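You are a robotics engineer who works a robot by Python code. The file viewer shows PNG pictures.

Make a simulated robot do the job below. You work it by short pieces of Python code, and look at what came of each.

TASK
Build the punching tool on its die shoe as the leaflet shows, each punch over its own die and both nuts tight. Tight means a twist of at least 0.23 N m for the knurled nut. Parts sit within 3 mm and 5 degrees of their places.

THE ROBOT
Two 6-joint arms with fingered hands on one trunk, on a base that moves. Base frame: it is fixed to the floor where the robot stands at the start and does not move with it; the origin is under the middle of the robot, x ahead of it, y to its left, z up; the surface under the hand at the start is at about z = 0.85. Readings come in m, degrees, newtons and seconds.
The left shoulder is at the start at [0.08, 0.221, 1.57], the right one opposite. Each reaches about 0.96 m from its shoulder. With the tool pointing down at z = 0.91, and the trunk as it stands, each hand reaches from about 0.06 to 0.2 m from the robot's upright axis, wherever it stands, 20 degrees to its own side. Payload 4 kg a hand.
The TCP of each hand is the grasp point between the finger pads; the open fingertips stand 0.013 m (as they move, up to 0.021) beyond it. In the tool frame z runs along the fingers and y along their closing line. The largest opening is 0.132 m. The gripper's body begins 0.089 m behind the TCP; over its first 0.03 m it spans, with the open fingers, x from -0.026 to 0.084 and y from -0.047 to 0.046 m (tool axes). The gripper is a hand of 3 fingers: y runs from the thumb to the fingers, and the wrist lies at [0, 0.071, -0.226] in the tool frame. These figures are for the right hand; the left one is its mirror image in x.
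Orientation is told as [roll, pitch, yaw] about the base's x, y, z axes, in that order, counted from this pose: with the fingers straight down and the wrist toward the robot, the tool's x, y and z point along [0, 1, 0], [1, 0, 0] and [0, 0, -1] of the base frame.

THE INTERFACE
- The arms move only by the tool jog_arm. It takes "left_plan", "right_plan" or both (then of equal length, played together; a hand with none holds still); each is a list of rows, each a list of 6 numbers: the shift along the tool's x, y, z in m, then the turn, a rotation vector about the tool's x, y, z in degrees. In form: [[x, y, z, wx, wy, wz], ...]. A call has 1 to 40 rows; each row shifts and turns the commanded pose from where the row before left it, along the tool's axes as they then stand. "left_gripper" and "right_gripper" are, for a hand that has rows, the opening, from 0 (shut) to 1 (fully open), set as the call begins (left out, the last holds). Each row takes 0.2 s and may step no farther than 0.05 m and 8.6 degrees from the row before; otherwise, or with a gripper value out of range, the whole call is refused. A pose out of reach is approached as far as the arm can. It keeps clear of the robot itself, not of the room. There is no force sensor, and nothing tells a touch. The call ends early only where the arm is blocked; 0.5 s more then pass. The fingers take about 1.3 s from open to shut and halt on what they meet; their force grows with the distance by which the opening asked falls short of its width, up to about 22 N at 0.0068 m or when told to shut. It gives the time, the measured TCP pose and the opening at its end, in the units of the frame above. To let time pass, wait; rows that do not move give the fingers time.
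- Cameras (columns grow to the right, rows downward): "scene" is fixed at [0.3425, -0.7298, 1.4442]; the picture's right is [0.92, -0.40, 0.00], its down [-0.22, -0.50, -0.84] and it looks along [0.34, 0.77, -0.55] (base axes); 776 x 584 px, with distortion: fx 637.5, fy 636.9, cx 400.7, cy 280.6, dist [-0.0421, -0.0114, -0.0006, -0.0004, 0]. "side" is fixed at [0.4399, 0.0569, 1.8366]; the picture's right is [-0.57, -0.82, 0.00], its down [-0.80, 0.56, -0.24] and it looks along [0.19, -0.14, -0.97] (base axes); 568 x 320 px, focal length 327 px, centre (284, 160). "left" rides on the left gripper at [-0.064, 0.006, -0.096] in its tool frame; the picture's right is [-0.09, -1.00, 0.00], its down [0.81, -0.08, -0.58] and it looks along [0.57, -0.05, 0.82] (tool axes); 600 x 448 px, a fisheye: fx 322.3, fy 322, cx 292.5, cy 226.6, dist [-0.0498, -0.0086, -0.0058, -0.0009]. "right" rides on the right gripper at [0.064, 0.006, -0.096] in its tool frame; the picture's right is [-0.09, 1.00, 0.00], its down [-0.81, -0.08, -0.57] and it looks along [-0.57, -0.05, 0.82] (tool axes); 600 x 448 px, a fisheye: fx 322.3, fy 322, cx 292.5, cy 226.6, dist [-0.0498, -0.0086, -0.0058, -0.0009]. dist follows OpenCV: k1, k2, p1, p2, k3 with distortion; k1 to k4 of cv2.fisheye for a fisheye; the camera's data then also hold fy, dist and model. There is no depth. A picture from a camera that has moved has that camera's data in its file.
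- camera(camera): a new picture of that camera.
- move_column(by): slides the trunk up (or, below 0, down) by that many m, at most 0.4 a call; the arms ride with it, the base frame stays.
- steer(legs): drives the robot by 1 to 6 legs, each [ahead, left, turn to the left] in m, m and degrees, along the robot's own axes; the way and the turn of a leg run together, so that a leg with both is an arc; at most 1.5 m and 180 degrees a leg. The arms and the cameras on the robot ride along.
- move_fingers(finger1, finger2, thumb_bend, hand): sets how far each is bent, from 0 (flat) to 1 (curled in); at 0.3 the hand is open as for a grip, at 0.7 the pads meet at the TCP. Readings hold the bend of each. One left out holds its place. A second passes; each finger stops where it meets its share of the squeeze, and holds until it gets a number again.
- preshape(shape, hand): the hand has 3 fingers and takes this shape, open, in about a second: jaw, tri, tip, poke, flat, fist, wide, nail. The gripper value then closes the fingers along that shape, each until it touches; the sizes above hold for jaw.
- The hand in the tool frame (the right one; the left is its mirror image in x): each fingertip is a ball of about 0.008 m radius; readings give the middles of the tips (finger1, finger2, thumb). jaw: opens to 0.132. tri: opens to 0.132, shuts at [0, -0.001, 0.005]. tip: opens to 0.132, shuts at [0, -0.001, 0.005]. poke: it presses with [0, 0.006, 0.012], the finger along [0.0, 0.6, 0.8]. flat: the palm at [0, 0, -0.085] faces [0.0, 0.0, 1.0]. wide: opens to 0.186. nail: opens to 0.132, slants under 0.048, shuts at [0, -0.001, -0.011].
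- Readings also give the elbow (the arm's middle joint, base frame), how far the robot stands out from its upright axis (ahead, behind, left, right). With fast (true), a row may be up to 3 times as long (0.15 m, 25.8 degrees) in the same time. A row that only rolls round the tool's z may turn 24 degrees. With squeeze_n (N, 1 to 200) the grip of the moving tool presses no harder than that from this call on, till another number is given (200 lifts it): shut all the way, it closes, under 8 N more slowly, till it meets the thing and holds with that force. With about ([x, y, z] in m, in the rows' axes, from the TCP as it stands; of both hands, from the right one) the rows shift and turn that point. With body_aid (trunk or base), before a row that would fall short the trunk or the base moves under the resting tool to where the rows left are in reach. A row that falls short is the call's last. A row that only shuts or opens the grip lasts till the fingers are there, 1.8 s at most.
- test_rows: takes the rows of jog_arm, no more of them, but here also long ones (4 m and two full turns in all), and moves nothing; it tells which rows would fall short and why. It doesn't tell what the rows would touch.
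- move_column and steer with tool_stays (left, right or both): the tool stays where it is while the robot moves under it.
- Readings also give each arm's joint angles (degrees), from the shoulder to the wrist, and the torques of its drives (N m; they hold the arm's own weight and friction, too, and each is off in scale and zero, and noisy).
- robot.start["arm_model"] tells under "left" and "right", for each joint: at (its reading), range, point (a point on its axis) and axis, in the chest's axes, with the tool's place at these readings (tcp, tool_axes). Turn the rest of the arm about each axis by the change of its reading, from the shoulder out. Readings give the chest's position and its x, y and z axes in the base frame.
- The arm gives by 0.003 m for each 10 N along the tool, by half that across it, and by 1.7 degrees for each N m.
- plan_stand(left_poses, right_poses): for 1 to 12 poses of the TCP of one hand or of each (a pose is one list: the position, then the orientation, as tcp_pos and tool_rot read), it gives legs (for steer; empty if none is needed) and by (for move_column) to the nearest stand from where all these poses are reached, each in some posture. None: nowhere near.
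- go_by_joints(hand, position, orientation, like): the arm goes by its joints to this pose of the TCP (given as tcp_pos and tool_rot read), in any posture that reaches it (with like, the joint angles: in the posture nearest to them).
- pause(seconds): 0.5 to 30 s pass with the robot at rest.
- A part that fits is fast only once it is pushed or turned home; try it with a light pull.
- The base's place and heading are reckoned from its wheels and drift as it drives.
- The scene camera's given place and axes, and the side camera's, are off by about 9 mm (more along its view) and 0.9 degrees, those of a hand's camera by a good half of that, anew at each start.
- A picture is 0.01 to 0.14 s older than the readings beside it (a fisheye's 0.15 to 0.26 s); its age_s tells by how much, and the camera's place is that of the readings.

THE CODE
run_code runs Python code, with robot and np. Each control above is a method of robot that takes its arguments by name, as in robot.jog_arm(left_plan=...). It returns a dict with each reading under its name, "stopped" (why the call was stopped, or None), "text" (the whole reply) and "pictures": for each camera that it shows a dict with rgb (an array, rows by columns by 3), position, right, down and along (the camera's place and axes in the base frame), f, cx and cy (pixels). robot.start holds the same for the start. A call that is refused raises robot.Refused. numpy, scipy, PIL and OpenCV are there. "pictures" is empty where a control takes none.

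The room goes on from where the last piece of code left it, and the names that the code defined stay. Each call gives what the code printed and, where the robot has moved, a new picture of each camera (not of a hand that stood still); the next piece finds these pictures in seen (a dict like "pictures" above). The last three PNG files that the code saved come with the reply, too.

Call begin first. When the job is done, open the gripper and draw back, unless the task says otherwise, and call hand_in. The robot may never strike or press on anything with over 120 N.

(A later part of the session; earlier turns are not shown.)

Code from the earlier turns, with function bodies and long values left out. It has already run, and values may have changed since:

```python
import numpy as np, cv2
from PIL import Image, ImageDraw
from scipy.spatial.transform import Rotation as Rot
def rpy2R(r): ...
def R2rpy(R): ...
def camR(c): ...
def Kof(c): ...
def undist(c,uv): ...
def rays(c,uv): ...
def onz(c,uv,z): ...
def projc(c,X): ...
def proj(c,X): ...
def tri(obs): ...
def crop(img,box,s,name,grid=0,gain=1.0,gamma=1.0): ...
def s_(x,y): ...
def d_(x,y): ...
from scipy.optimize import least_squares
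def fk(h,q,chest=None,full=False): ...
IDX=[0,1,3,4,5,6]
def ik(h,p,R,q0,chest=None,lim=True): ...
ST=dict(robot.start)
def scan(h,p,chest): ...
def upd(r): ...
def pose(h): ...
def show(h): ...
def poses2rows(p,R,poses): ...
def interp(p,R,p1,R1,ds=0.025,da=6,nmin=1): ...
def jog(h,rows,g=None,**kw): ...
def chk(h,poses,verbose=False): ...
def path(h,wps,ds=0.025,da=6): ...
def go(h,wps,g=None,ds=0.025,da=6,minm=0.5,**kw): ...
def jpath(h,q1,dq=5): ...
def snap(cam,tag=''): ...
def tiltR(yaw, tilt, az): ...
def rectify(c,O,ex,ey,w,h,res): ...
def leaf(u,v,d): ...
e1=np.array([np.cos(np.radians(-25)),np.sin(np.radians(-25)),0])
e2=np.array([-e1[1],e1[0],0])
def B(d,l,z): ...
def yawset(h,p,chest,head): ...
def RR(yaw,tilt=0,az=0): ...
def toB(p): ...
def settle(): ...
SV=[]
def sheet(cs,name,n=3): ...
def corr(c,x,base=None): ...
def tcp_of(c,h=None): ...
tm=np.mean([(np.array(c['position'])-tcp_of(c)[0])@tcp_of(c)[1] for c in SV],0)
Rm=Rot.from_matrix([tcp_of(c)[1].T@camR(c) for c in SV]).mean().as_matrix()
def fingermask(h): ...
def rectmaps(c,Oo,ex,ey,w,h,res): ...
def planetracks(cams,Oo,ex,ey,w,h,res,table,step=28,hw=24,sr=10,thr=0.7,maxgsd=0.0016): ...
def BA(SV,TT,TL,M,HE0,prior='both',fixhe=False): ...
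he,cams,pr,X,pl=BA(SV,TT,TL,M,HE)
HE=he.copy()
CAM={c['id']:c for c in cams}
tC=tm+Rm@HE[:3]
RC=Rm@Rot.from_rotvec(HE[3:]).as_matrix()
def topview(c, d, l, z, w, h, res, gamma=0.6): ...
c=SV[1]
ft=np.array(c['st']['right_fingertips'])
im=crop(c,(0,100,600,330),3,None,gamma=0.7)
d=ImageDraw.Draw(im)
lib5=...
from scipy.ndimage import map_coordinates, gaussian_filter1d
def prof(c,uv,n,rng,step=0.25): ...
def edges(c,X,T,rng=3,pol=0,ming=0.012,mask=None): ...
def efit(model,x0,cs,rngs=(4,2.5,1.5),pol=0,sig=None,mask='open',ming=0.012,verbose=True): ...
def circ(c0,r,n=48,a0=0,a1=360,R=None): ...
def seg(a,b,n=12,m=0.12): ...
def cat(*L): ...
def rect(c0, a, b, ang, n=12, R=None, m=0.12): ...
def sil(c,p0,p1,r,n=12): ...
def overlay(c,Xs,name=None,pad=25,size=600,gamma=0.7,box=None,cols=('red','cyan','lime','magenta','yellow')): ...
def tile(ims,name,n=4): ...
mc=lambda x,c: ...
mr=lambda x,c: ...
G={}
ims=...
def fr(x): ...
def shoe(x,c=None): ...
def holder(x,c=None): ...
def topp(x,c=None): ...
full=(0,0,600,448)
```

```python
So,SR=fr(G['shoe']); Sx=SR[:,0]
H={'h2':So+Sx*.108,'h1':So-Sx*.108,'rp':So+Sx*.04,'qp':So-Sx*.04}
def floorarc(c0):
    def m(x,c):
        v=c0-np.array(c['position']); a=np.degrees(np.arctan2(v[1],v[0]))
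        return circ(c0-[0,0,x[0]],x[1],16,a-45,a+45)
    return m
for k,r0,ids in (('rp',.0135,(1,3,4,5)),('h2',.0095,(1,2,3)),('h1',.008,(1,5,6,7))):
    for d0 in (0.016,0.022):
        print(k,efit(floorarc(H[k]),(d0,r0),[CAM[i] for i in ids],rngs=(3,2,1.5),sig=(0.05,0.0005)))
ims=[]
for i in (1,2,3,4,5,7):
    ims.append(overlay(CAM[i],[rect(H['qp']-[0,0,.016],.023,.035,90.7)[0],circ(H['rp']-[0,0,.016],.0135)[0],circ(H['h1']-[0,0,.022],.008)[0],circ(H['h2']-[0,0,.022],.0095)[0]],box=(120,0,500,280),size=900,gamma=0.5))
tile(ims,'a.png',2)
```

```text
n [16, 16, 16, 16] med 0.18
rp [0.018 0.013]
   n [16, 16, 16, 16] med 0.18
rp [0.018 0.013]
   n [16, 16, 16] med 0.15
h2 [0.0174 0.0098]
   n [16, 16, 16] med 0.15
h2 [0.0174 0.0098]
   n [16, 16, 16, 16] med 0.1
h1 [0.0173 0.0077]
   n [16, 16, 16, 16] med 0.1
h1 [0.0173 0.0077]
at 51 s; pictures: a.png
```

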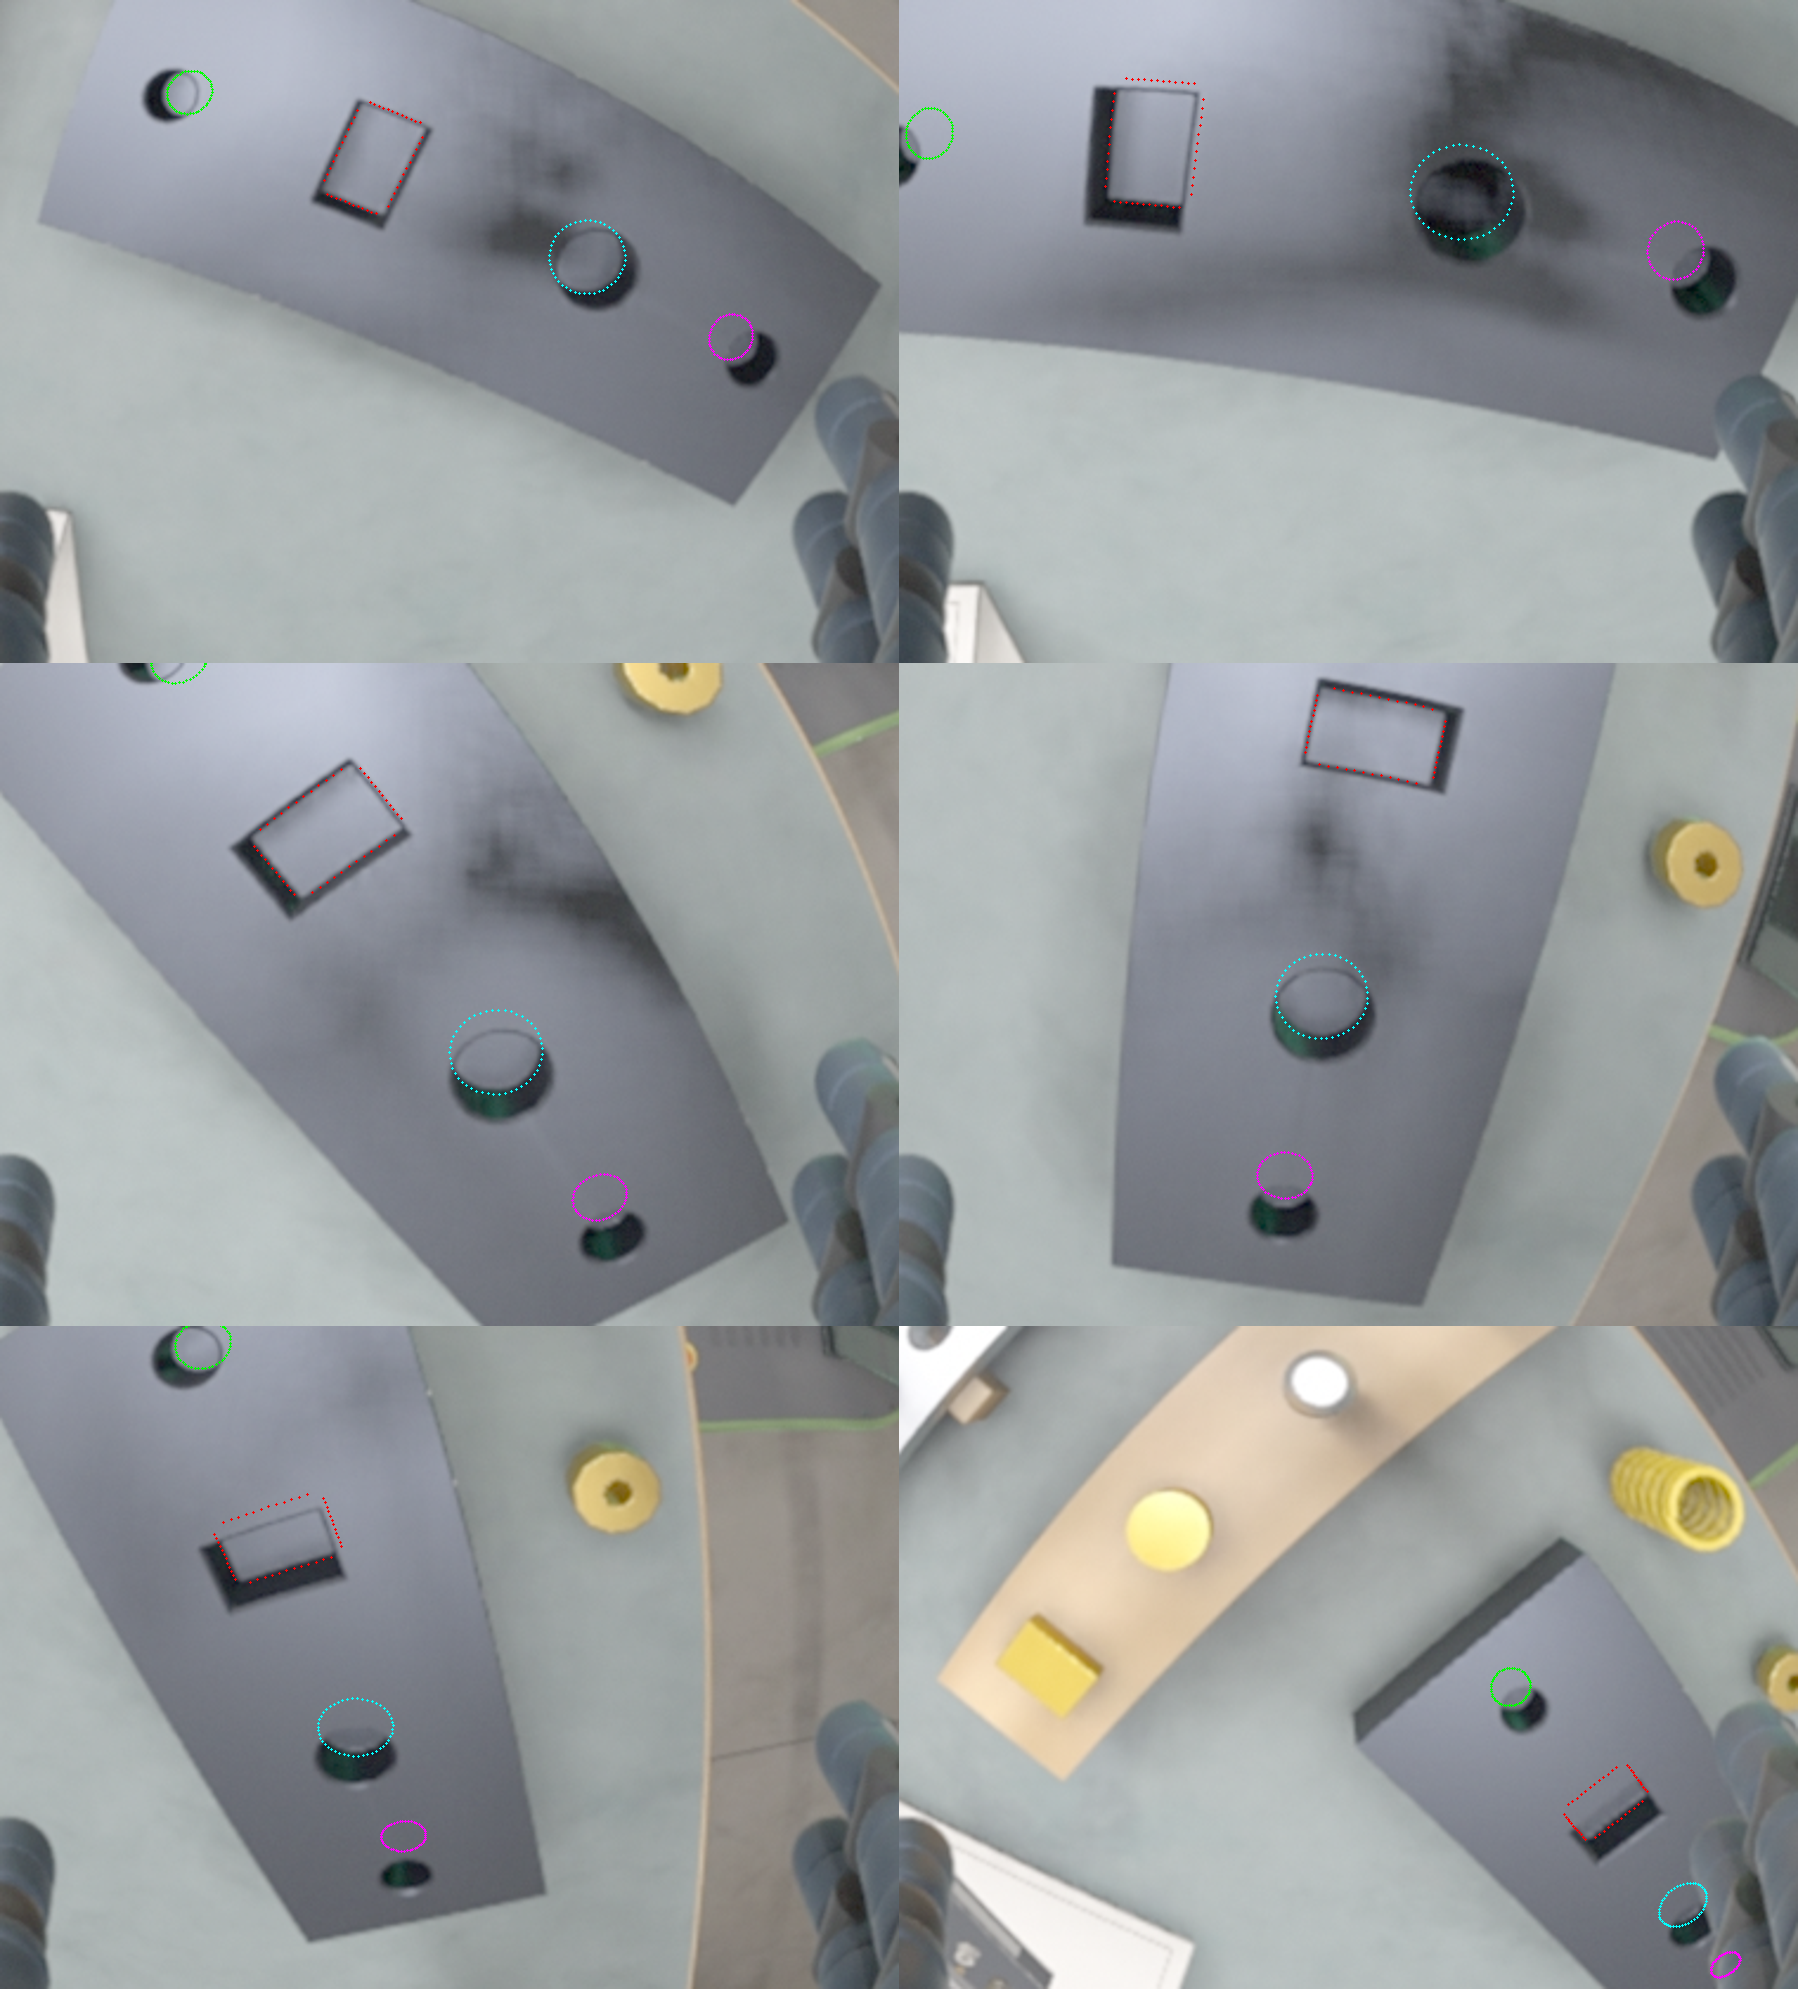

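```python
lib6 = r'''
CMD=globals().get('CMD',{})
def hcam(c):
    # best camera pose from the two readings
    c1=corr(c,HEs[c['cam']]); return c1
def cam2tool(c):
    t,Rc=MOUNT[c['cam']]; R=camR(c)@Rc.T; return np.array(c['position'])-R@t,R
def tool2cam(c,p,R):
    t,Rc=MOUNT[c['cam']]; d=dict(c); d['position']=p+R@t; d['right'],d['down'],d['along']=(R@Rc).T; return d
def look(h,tag='',wait=True):
    if wait: settle()
    c=snap(h,tag); p1,R1=cam2tool(hcam(c)); p2,R2=pose(h)
    p=(p1+p2)/2; R=Rot.from_matrix([R1,R2]).mean().as_matrix(); c2=tool2cam(c,p,R); CAM[c['id']]=c2
    if h in CMD: c2['cmd']=CMD[h]
    return c2
def mv(h,wps,g=None,ds=0.025,da=6,minm=0.5,hold=0,**kw):
    p,R=CMD[h]; ps=[]
    for w in wps:
        p1,R1=w[:2]; p1=p if p1 is None else np.array(p1,float); R1=R if R1 is None else R1
        ps+=interp(p,R,p1,R1,w[2] if len(w)>2 else ds,da); p,R=p1,R1
    w,q,st=chk(h,ps)
    if w<minm: raise Exception('joint margin %.1f, q end %s'%(w,np.round(q)))
    r=jog(h,poses2rows(*CMD[h],ps)+[[0]*6]*hold,g,**kw)
    CMD[h]=(p,R)
    if r.get('stopped'): CMD[h]=pose(h); raise Exception('stopped: %s'%r['stopped'])
    return r
def rel(h,d=0,l=0,z=0,yaw=0,**kw):
    p,R=CMD[h]; return mv(h,[(p+d*e1+l*e2+[0,0,z],Rot.from_euler('z',yaw,degrees=True).as_matrix()@R)],**kw)
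def grip(h,w,n=1,**kw):
    r=jog(h,[[0]*6]*n,min(1,max(0,w/0.132)),**kw); print('grip',ST[h+'_grip_width'],ST[h+'_bend'],ST[h+'_fingertips']); return r
def dv(v): v=np.array(v); return np.round(np.array([v@e1,v@e2,v[2]])*1000,2)
def dr(R1,R2): v=np.degrees(Rot.from_matrix(R1@R2.T).as_rotvec()); return np.round([v@e1,v@e2,v[2]],2)
def err(h,c=None):
    p,R=pose(h) if c is None else cam2tool(c); print(h,'at',toB(p),'meas-cmd mm',dv(p-CMD[h][0]),'deg',dr(R,CMD[h][1]),'q',np.round(ST[h+'_joint angles']).astype(int)[IDX],'tq',np.array(ST[h+'_joint torques'])[IDX])
'''
open('lib6.py','w').write(lib6); exec(lib6)
HEs={'right':HE}; MOUNT={'right':(tC,RC)}
CMD['right']=cam2tool(CAM[13])
mv('right',[(B(.06,.06,.99),RR(102.4))]); err('right',look('right'))
for w in (0.1,0.07,0.055,0.045,0.035,0.026,0.018,0.0):
    grip('right',w)
cj=look('right')
upd(robot.preshape(shape='nail',hand='right'))
for w in (0.06,0.045,0.035,0.026,0.018):
    grip('right',w)
cn=look('right'); err('right',cn)
upd(robot.preshape(shape='tri',hand='right'))
for w in (0.045,0.026):
    grip('right',w)
ct=look('right'); err('right',ct)
upd(robot.preshape(shape='tip',hand='right'))
for w in (0.045,0.026):
    grip('right',w)
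cp=look('right'); err('right',cp)
upd(robot.preshape(shape='jaw',hand='right')); grip('right',0.026); cj=look('right')
sheet([cj,cn,ct,cp],'a.png',2)
```

```text
right at [0.06   0.0596 0.9916] meas-cmd mm [ 0.05 -0.44  1.57] deg [0.07 0.01 0.13] q [  30    0  100  -30  -73 -130] tq [-0.56 10.09  7.63 -0.5   0.35 -0.07]
grip 0.0979 [0.4, 0.4, 0.4] [[0.0121, 0.0572, 0.0047], [-0.0129, 0.0576, 0.0049], [0.0001, -0.0583, 0.0039]]
grip 0.0693 [0.49, 0.49, 0.49] [[0.0116, 0.0422, 0.0052], [-0.0121, 0.043, 0.0045], [0.0003, -0.0435, 0.004]]
grip 0.0533 [0.53, 0.53, 0.54] [[0.0123, 0.0346, 0.0058], [-0.0121, 0.0341, 0.0056], [-0.0006, -0.0363, 0.0041]]
grip 0.0432 [0.57, 0.57, 0.57] [[0.0124, 0.0301, 0.0052], [-0.0116, 0.0294, 0.0056], [-0.0002, -0.0313, 0.0039]]
grip 0.0347 [0.6, 0.6, 0.6] [[0.0115, 0.0246, 0.0048], [-0.0115, 0.0255, 0.005], [0.0009, -0.0254, 0.004]]
grip 0.0251 [0.63, 0.63, 0.62] [[0.0124, 0.0202, 0.0045], [-0.012, 0.0201, 0.0048], [0.0007, -0.0218, 0.004]]
grip 0.0192 [0.65, 0.65, 0.64] [[0.0124, 0.0158, 0.005], [-0.0114, 0.0164, 0.0051], [0.0002, -0.017, 0.0029]]
grip 0.0004 [0.72, 0.72, 0.73] [[0.0121, 0.0023, 0.0039], [-0.012, 0.0023, 0.0037], [0.0001, -0.0039, 0.0022]]
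grip 0.0611 [0.54, 0.54, 0.48] [[0.0118, 0.0364, -0.0016], [-0.0117, 0.0366, -0.0016], [-0.0002, -0.0355, -0.0042]]
grip 0.0449 [0.6, 0.6, 0.48] [[0.0123, 0.0306, -0.0108], [-0.0119, 0.0298, -0.011], [-0.0006, -0.0312, -0.0113]]
grip 0.0361 [0.64, 0.64, 0.48] [[0.0122, 0.0259, -0.0108], [-0.0119, 0.0255, -0.0117], [-0.0009, -0.0278, -0.012]]
grip 0.0263 [0.68, 0.68, 0.48] [[0.0118, 0.0197, -0.0114], [-0.0116, 0.0199, -0.0109], [-0.0001, -0.0216, -0.0124]]
grip 0.0179 [0.71, 0.7, 0.5] [[0.0123, 0.016, -0.0113], [-0.0113, 0.0171, -0.0113], [0.0003, -0.0181, -0.0117]]
right at [0.06   0.0596 0.9915] meas-cmd mm [ 0.04 -0.42  1.46] deg [0.07 0.01 0.14] q [  30    0  100  -30  -73 -130] tq [-0.22  9.97  7.5  -0.47  0.44 -0.18]
grip 0.0453 [0.57, 0.57, 0.56] [[0.0122, 0.0301, 0.0045], [-0.0119, 0.0301, 0.005], [0.0003, -0.0312, 0.0042]]
grip 0.0267 [0.62, 0.61, 0.62] [[0.0119, 0.0208, 0.0053], [-0.0123, 0.0228, 0.0052], [-0.0001, -0.0222, 0.0038]]
right at [0.06   0.0596 0.9915] meas-cmd mm [ 0.04 -0.42  1.46] deg [0.07 0.01 0.14] q [  30    0  100  -30  -73 -130] tq [-0.64 10.09  6.93 -0.45  0.55 -0.05]
grip 0.0452 [0.56, 0.57, 0.57] [[0.0123, 0.0306, 0.0051], [-0.0112, 0.0299, 0.0044], [-0.0002, -0.0314, 0.004]]
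grip 0.0267 [0.62, 0.63, 0.62] [[0.0122, 0.0207, 0.0047], [-0.0118, 0.02, 0.0061], [-0.0004, -0.0215, 0.0037]]
right at [0.06   0.0596 0.9915] meas-cmd mm [ 0.04 -0.42  1.46] deg [0.07 0.01 0.14] q [  30    0  100  -30  -73 -130] tq [-0.51  9.37  7.04 -0.49  0.52 -0.21]
grip 0.0234 [0.63, 0.63, 0.63] [[0.0127, 0.0188, 0.0047], [-0.0119, 0.0188, 0.0056], [0.0006, -0.02, 0.0038]]
at 85 s; pictures: scene, right, side, a.png
```

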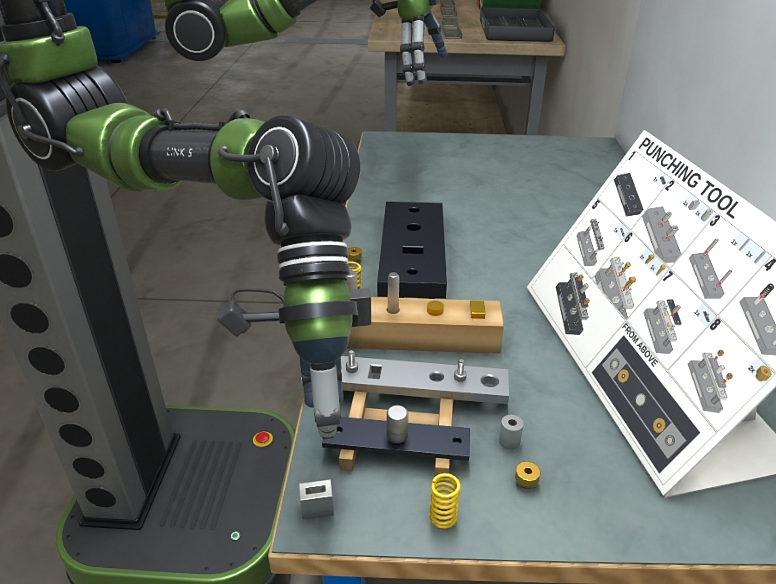

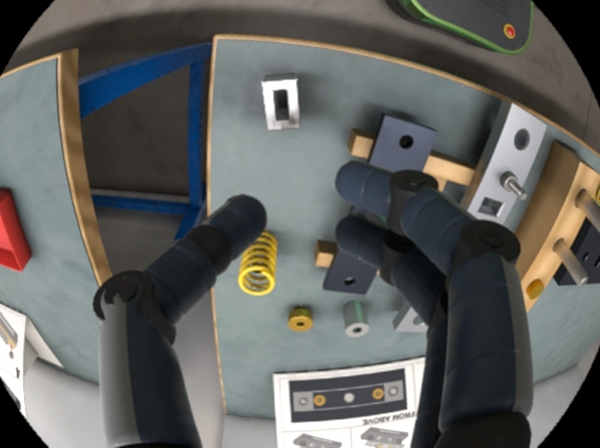

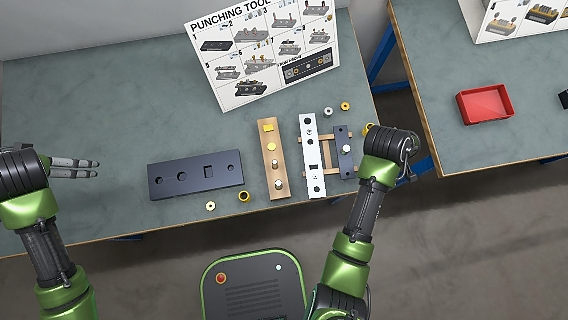

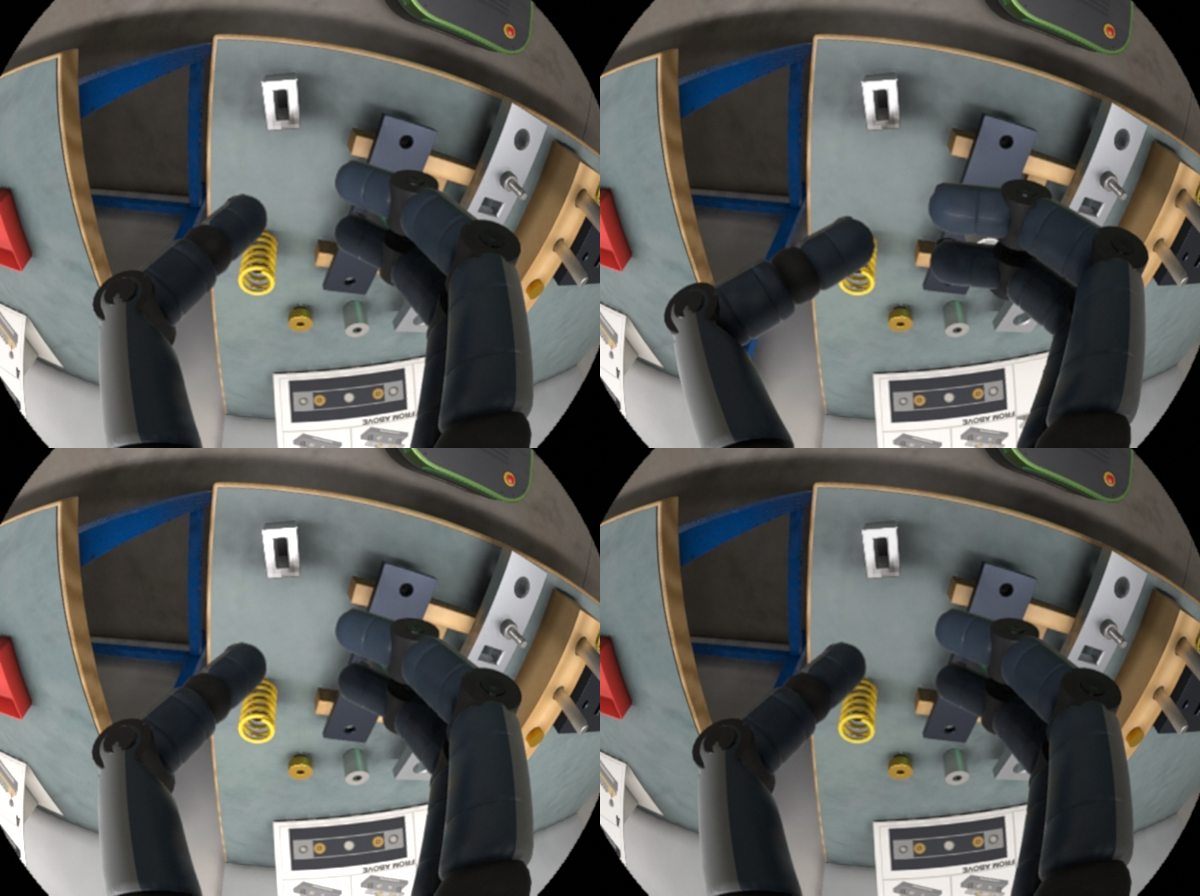

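```python
qd=G['qd']
mv('right',[(B(qd[0],qd[1],.915),RR(90+qd[5]))],g=0.05/0.132); c=look('right'); err('right',c)
x=efit(mr,[qd[0],qd[1],.8838,.034,.022,qd[5]],[c],sig=(1,1,1e-5,1,1,100),mask=None); print(x)
overlay(c,mr(x,0)[0],'a.png',pad=60,size=800)
```

```text
right at [0.0461 0.0462 0.9162] meas-cmd mm [ 0.09 -1.24  1.2 ] deg [0.07 0.02 0.19] q [  32    0   88  -31  -61 -126] tq [-0.68  9.22  7.56 -0.53  0.41 -0.07]
   n [47] med 0.16
[ 0.0459  0.047   0.8838  0.0333  0.0217 11.5672]
at 87 s; pictures: scene, right, side, a.png
```

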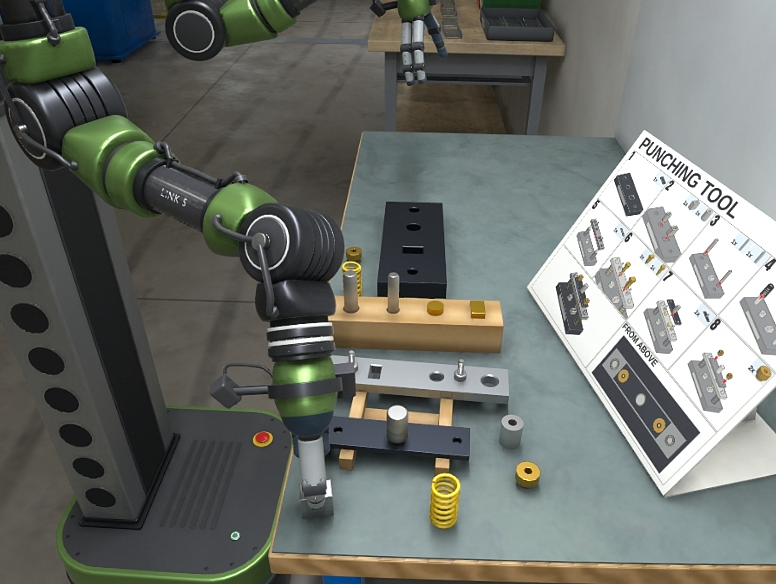

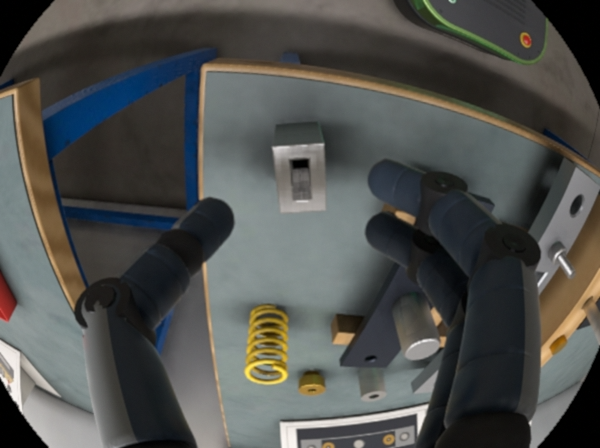

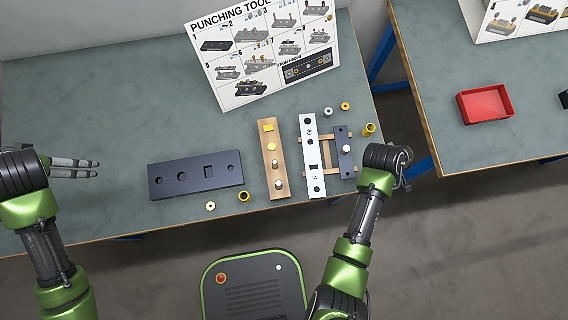

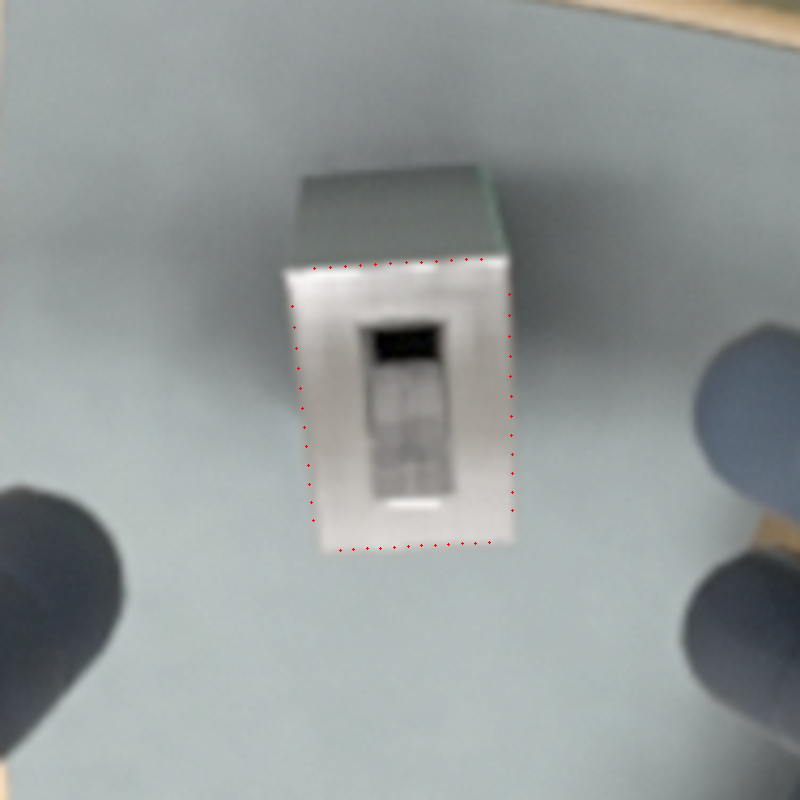

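```python
def rebase(h,dp,dyaw=0):
    p,R=CMD[h]; CMD[h]=(p+np.array(dp),Rot.from_euler('z',dyaw,degrees=True).as_matrix()@R)
rebase('right',-0.0008*e2+[0,0,0.0013],0.15)
mv('right',[(B(.046,.0477,.8825),RR(101.8))],ds=0.01); grip('right',0.034); c0=look('right'); err('right',c0)
grip('right',0,squeeze_n=15); c1=look('right'); err('right',c1)
rel('right',z=0.03,ds=0.008); c2=look('right'); err('right',c2); print(ST['right_grip_width'],ST['right_fingertips'])
tile([crop(c,(200,120,420,300),3,None,gamma=0.7) for c in (c0,c1,c2)],'a.png',3)
```

```text
grip 0.0346 [0.59, 0.6, 0.59] [[0.012, 0.025, 0.0058], [-0.0118, 0.0252, 0.0051], [0.0002, -0.0267, 0.004]]
right at [0.045  0.0478 0.882 ] meas-cmd mm [-0.97  0.09 -0.45] deg [ 0.09  0.12 -0.16] q [  32    1   81  -34  -57 -121] tq [ 0.49  9.91  7.9  -0.44  0.36 -0.12]
grip 0.0184 [0.65, 0.65, 0.65] [[0.0115, 0.016, 0.005], [-0.0114, 0.0169, 0.0046], [0.0005, -0.0165, 0.0029]]
right at [0.0452 0.0476 0.8835] meas-cmd mm [-0.83 -0.06  1.  ] deg [ 0.22  0.09 -0.15] q [  32    1   81  -34  -57 -121] tq [-0.63 10.22  8.27 -0.58  0.48 -0.12]
right at [0.0454 0.0473 0.9123] meas-cmd mm [-0.6  -0.39 -0.23] deg [ 0.14  0.15 -0.12] q [  32    0   87  -32  -61 -124] tq [ 0.27 10.95  7.72 -0.56  0.44 -0.22]
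0.0185 [[0.0115, 0.016, 0.005], [-0.0114, 0.0169, 0.0046], [0.0005, -0.0165, 0.0029]]
at 94 s; pictures: scene, right, side, a.png
```

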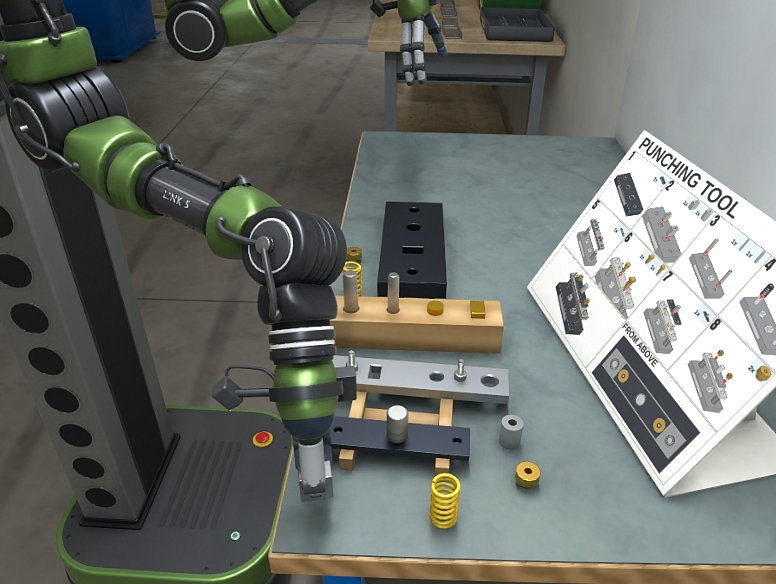

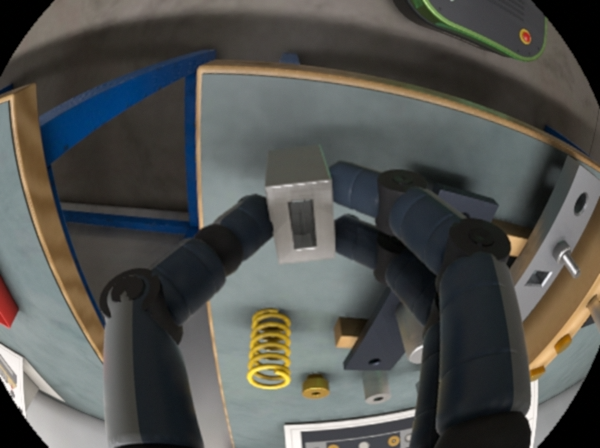

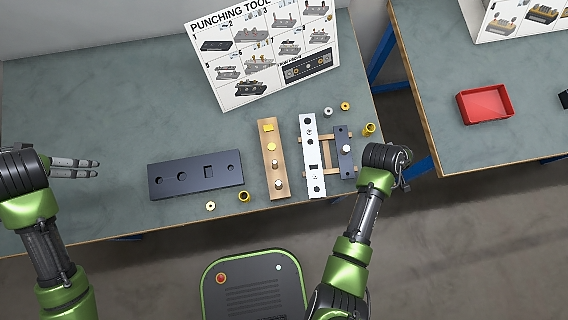

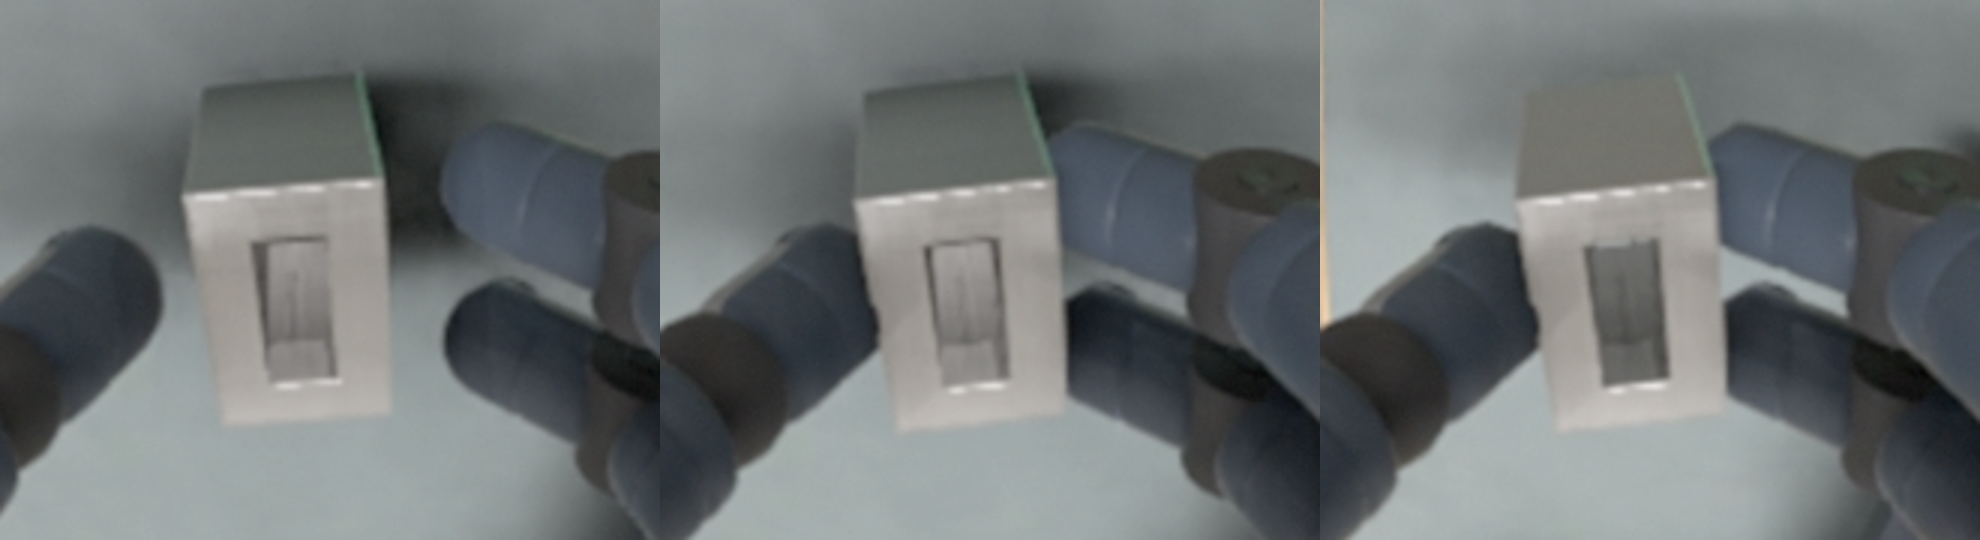

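```python
FU=np.diag([1.,-1,-1])
def camU(c): return tool2cam(c,np.zeros(3),FU)
def P6(x): return np.array(x[:3]),Rot.from_rotvec(np.radians(x[3:6])).as_matrix()
def boxm(a,b,h):
    def m(x,c):
        o,R=P6(x); T=lambda *v:o+R@np.array(v)
        return cat(rect(o,a,b,0,12,R=R),seg(T(a/2,b/2,0),T(a/2,b/2,-h),10),seg(T(a/2,-b/2,0),T(a/2,-b/2,-h),10),seg(T(a/2,b/2,-h),T(a/2,-b/2,-h),10))
    return m
mb=boxm(.0334,.0217,.034); ims=[]
for c in (c0,c1,c2):
    x=efit(mb,[0,0,.0015,0,0,0],[camU(c)],rngs=(5,3,2,1.5),mask=None); print(np.round(x[:3]*1000,2),x[3:]); ims.append(overlay(camU(c),mb(x,0)[0],size=600))
tile(ims,'a.png'); INH=x
mv('right',[(B(.06,.06,1.03),RR(110)),(B(.135,.45,1.03),RR(110)),(B(.1355,.552,.97),RR(100)),(B(.1355,.552,.935),RR(90.7))],ds=0.03)
c=look('right'); err('right',c)
```

```text
n [75] med 0.23
[-0.02  0.63  1.73] [-0.3184  0.7551  0.5785]
   n [76] med 0.22
[-0.17 -1.05  2.29] [1.3845 0.7232 2.2719]
   n [68] med 0.25
[ 0.46 -0.87  3.25] [ 1.423  -0.3217  1.9861]
right at [0.1349 0.5496 0.9321] meas-cmd mm [-0.63 -2.36 -2.9 ] deg [-0.24  0.21  0.07] q [ -36   24   58  -33 -105  -57] tq [-0.49 16.76  7.79 -0.48 -0.2  -0.06]
at 100 s; pictures: scene, right, side, a.png
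```

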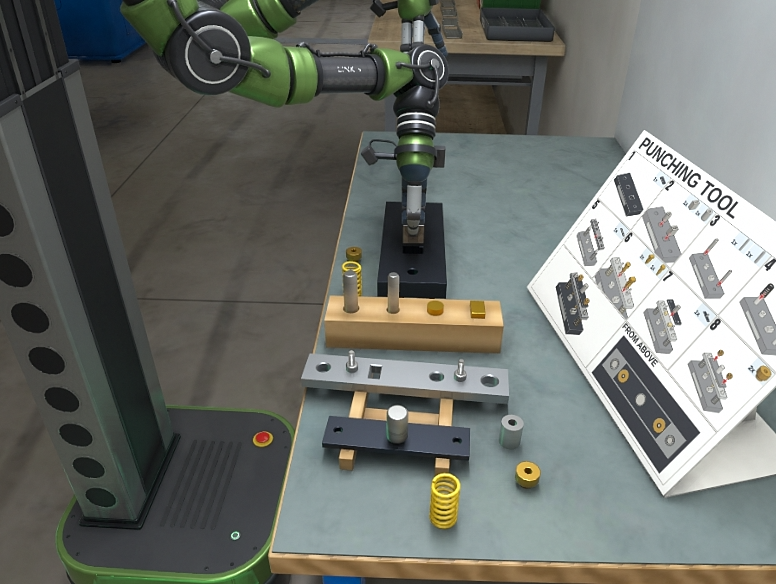

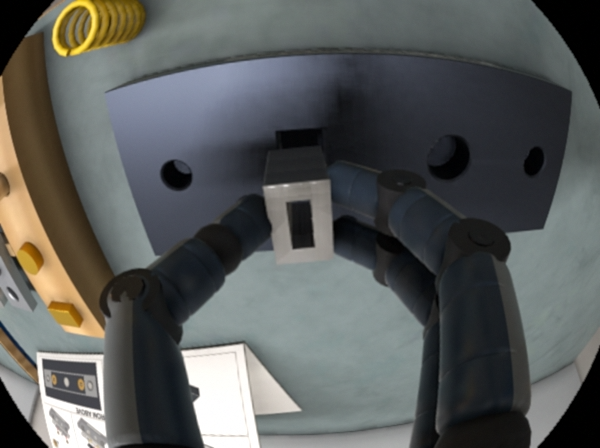

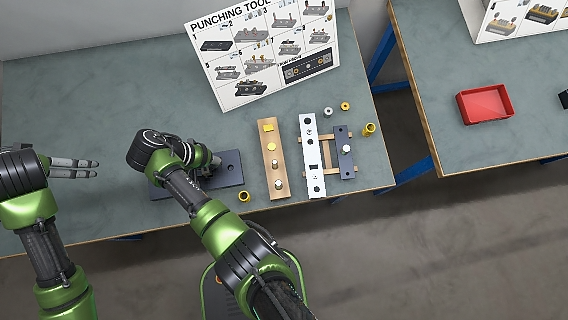

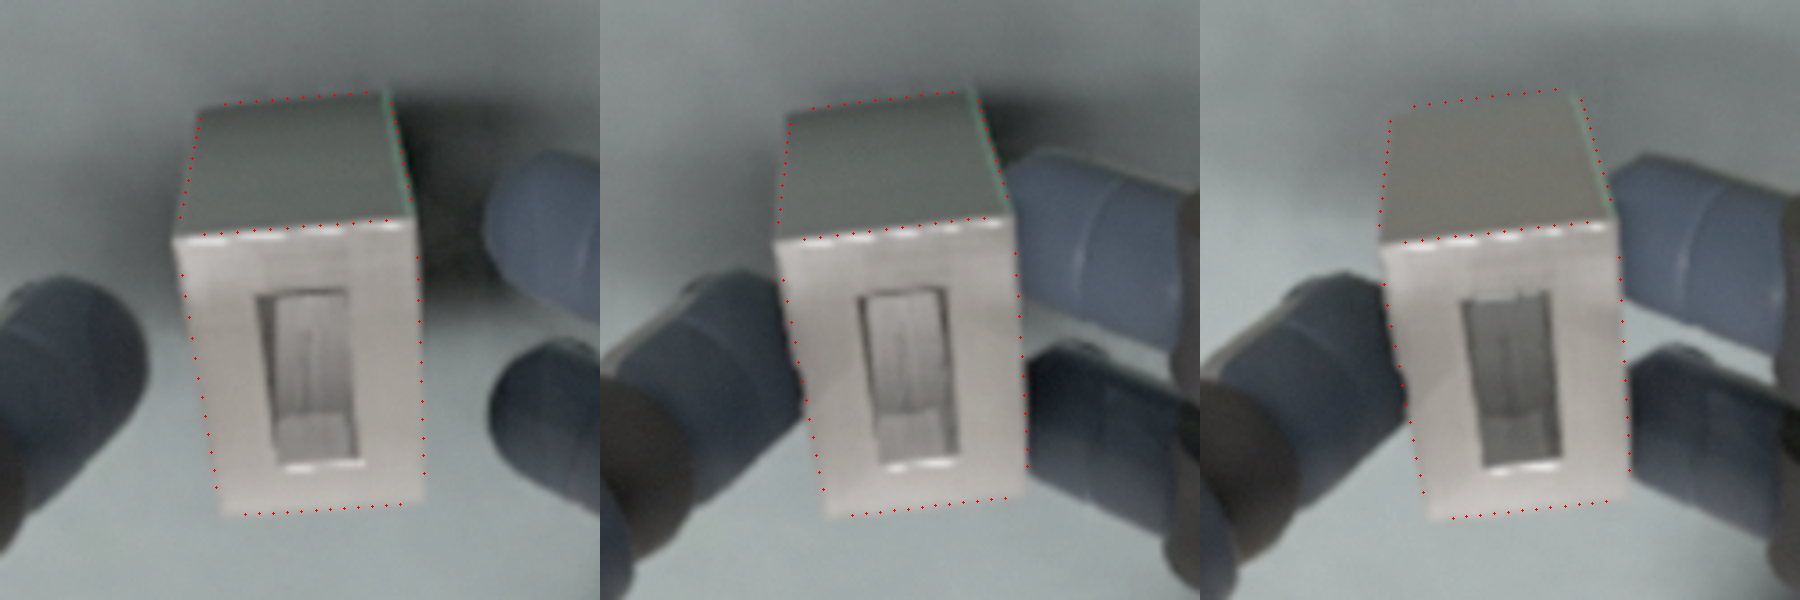

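```python
lib7 = r'''
def closedmask(extra=None):
    m=np.ones((448,600),np.uint8)
    cv2.fillPoly(m,[np.array([(225,188),(290,188),(290,240),(190,330),(205,448),(90,448),(92,270),(160,255)]),np.array([(315,152),(430,162),(520,225),(540,448),(405,448),(420,320),(315,255)])],0)
    if extra is not None: cv2.fillPoly(m,[np.array(extra)],0)
    return m
def moved(c,x):
    d=dict(c); d['position']=np.array(c['position'])+x[:3]; R=Rot.from_rotvec(np.radians(x[3:6])).as_matrix()@camR(c); d['right'],d['down'],d['along']=R.T; return d
def locate(c,XT,mask=None,sp=0.0006,sr=0.06,rngs=(4,2.5,1.5),ming=0.012):
    X,T=XT; x=np.zeros(6)
    for rng in rngs:
        e,n,ok=edges(moved(c,x),X,T,rng,0,ming,mask)
        f=lambda x: np.r_[((proj(moved(c,x),X)-e)*n).sum(1)[ok]/2.5,x[:3]/sp*0.16,x[3:]/sr*0.16]
        r=least_squares(f,x,loss='soft_l1',f_scale=0.2,x_scale='jac'); x=r.x
    print('   locate n',int(ok.sum()),'med px',round(float(np.median(np.abs(r.fun[:-6])))*2.5,2),'shift',dv(x[:3]),np.round(x[3:],2))
    return moved(c,x)
def held(c,x):
    p,R=cam2tool(c); o,Ro=P6(x); return p+R@FU@o,R@FU@Ro
'''
open('lib7.py','w').write(lib7); exec(lib7)
def shoepts(skip=()):
    x=G['shoe']; parts={'out':rect(So,x[4],x[5],x[3],30,m=0.03),'h2':circ(H['h2'],x[7],24),'h1':circ(H['h1'],x[8],24),'rp':circ(H['rp'],x[10],24),'qp':rect(H['qp'],x[11],x[12],x[3],6)}
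    return cat(*[v for k,v in parts.items() if k not in skip])
mk=closedmask([(255,135),(335,135),(340,270),(265,270)])
cl=locate(c,shoepts(),mk)
x=efit(mb,INH,[camU(c)],rngs=(3,2,1.5),mask=None); print(np.round(x[:3]*1000,2),x[3:])
o,Ro=held(cl,x); bot=o-Ro[:,2]*.034
print('bottom-pocket',dv(bot-H['qp']),'rot',dr(Ro,RR(90.68)@FU))
tile([overlay(cl,[shoepts()[0]],box=(60,0,600,330),size=1200,gamma=0.5),overlay(camU(c),mb(x,0)[0],size=700)],'a.png')
```

```text
locate n 155 med px 0.27 shift [-0.97  1.11  0.31] [-0.27  0.02 -0.15]
   n [74] med 0.26
[ 0.57 -0.19  3.64] [0.9966 1.6527 1.8394]
bottom-pocket [-1.03 -2.46 23.08] rot [-1.47 -1.54  1.79]
at 100 s; pictures: none, as the robot has not moved
```

View /workdir/runs/start0/a.png

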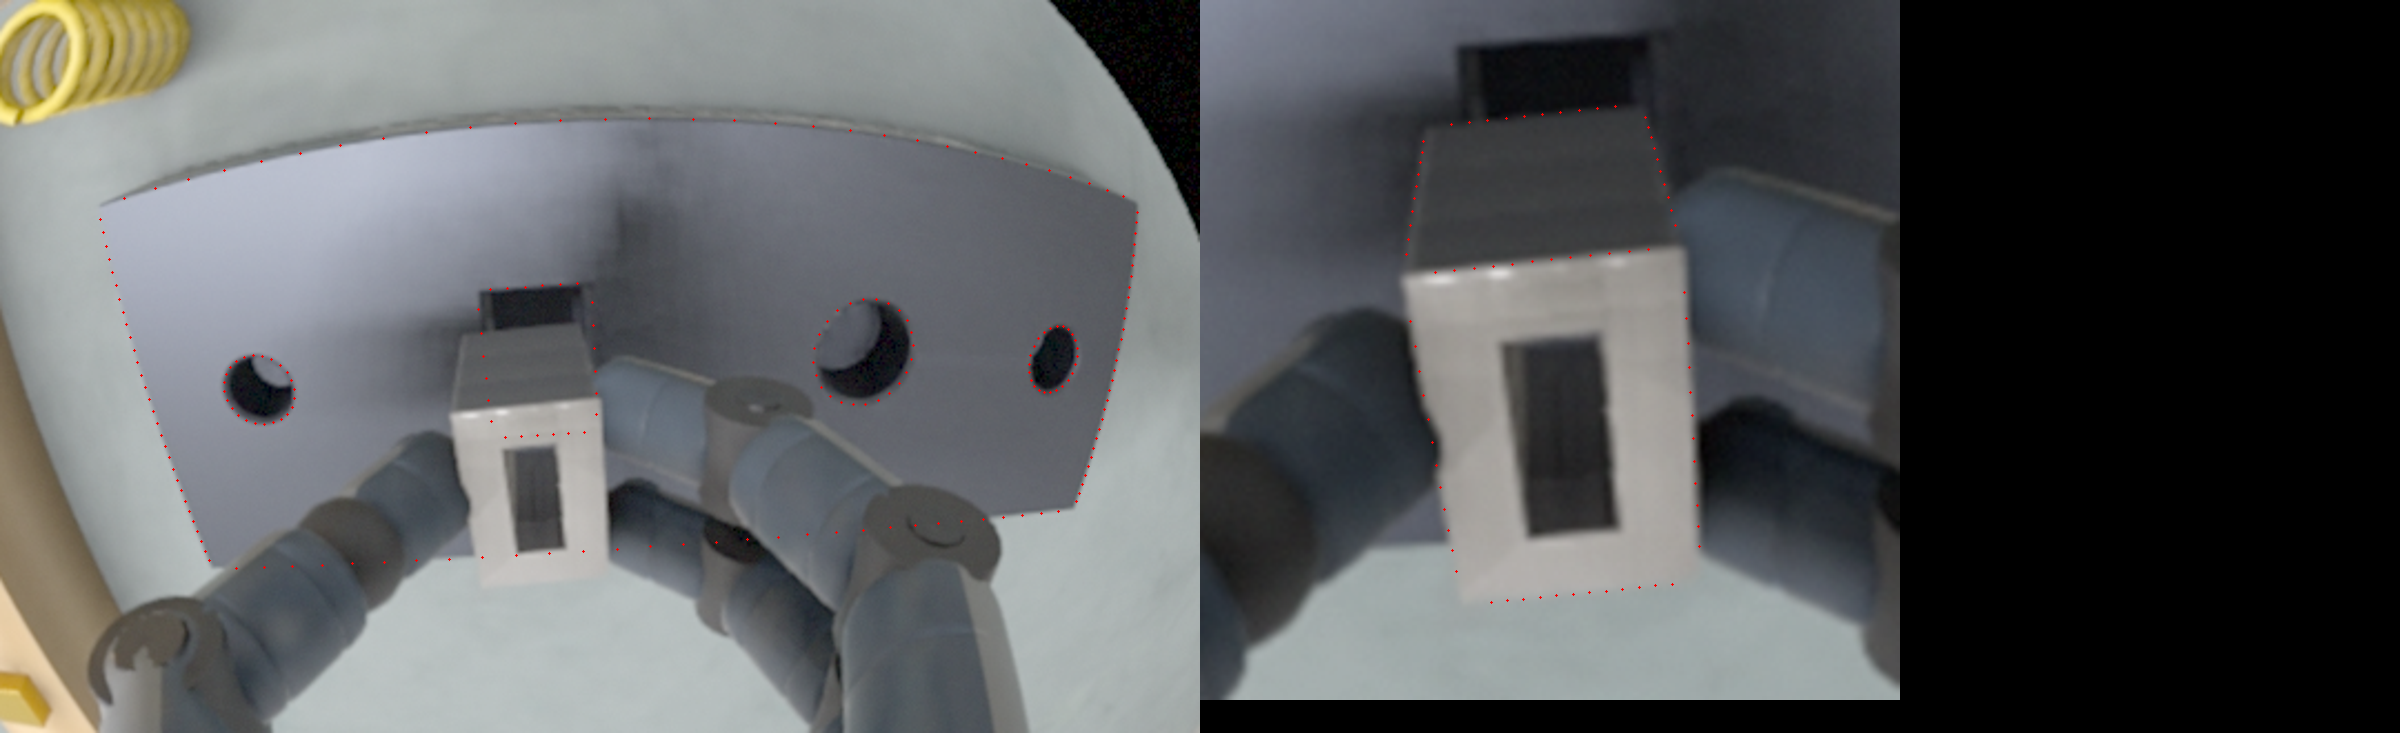

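```python
lib8 = r'''
def locate(c,XT,mask=None,sp=0.0006,sr=0.06,rngs=(4,2.5,1.5),ming=0.012,quiet=False):
    X,T=XT; x=np.zeros(6)
    for rng in rngs:
        e,n,ok=edges(moved(c,x),X,T,rng,0,ming,mask)
        g=lambda x: ((proj(moved(c,x),X)-e)*n).sum(1)[ok]
        for it in range(3):
            w=1/np.sqrt(1+(g(x)/(0.4*rng))**2)
            x=least_squares(lambda x: np.r_[g(x)*w/1.2,x[:3]/sp,x[3:]/sr],x,x_scale='jac').x
    if not quiet: print('   locate n',int(ok.sum()),'med px',round(float(np.median(np.abs(g(x)))),2),'shift',dv(x[:3]),np.round(x[3:],2))
    return moved(c,x)
def align(h,pnow,Rnow,pgoal,Rgoal=None,**kw):
    # move the tool so that a held frame now at (pnow,Rnow) comes to (pgoal,Rgoal)
    dR=np.eye(3) if Rgoal is None else Rgoal@Rnow.T
    p,R=CMD[h]; return mv(h,[(pgoal+dR@(p-pnow),dR@R)],**kw)
'''
open('lib8.py','w').write(lib8); exec(lib8)
def meas_qd(c):
    cl=locate(c,shoepts(),mk)
    x=efit(mb,[0,-.0007,.0022,1.2,0.6,1.9],[camU(c)],rngs=(3,2,1.5),mask=None,sig=(.005,.005,.0002,3,.2,3)); print(np.round(x[:3]*1000,2),x[3:])
    o,Ro=held(cl,x); bot=o-Ro[:,2]*.034
    print('bottom-pocket',dv(bot-H['qp']),'rot',dr(Ro,RR(90.68)@FU)); return bot,Ro,cl,x
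bot,Ro,cl,x=meas_qd(c)
align('right',bot,Ro,H['qp']+[0,0,.004],RR(90.68)@FU,ds=0.006)
c=look('right'); err('right',c); bot,Ro,cl,x=meas_qd(c)
tile([overlay(cl,[shoepts()[0]],box=(220,110,380,270),size=800,gamma=0.5),overlay(camU(c),mb(x,0)[0],box=(220,110,380,270),size=800,gamma=0.5)],'a.png')
```

```text
locate n 155 med px 0.26 shift [-0.52 -0.13  0.08] [-0.01  0.01 -0.02]
   n [74] med 0.23
[ 0.55 -0.19  3.6 ] [1.0059 1.629  1.8439]
bottom-pocket [-0.81 -3.05 22.67] rot [-1.24 -1.42  1.92]
right at [0.1382 0.5539 0.9142] meas-cmd mm [ 0.96 -0.34 -2.19] deg [-0.25  0.11  0.01] q [ -35   27   51  -30 -102  -54] tq [ 0.54 17.69  6.93 -0.52 -0.42 -0.22]
   locate n 146 med px 0.29 shift [-0.56  0.11  0.19] [-0.01  0.01 -0.01]
   n [76] med 0.12
[ 0.29 -0.26  3.27] [0.9639 1.8954 1.3748]
bottom-pocket [2.17 2.25 4.51] rot [ 0.02 -0.37 -0.54]
at 102 s; pictures: scene, right, side, a.png
```

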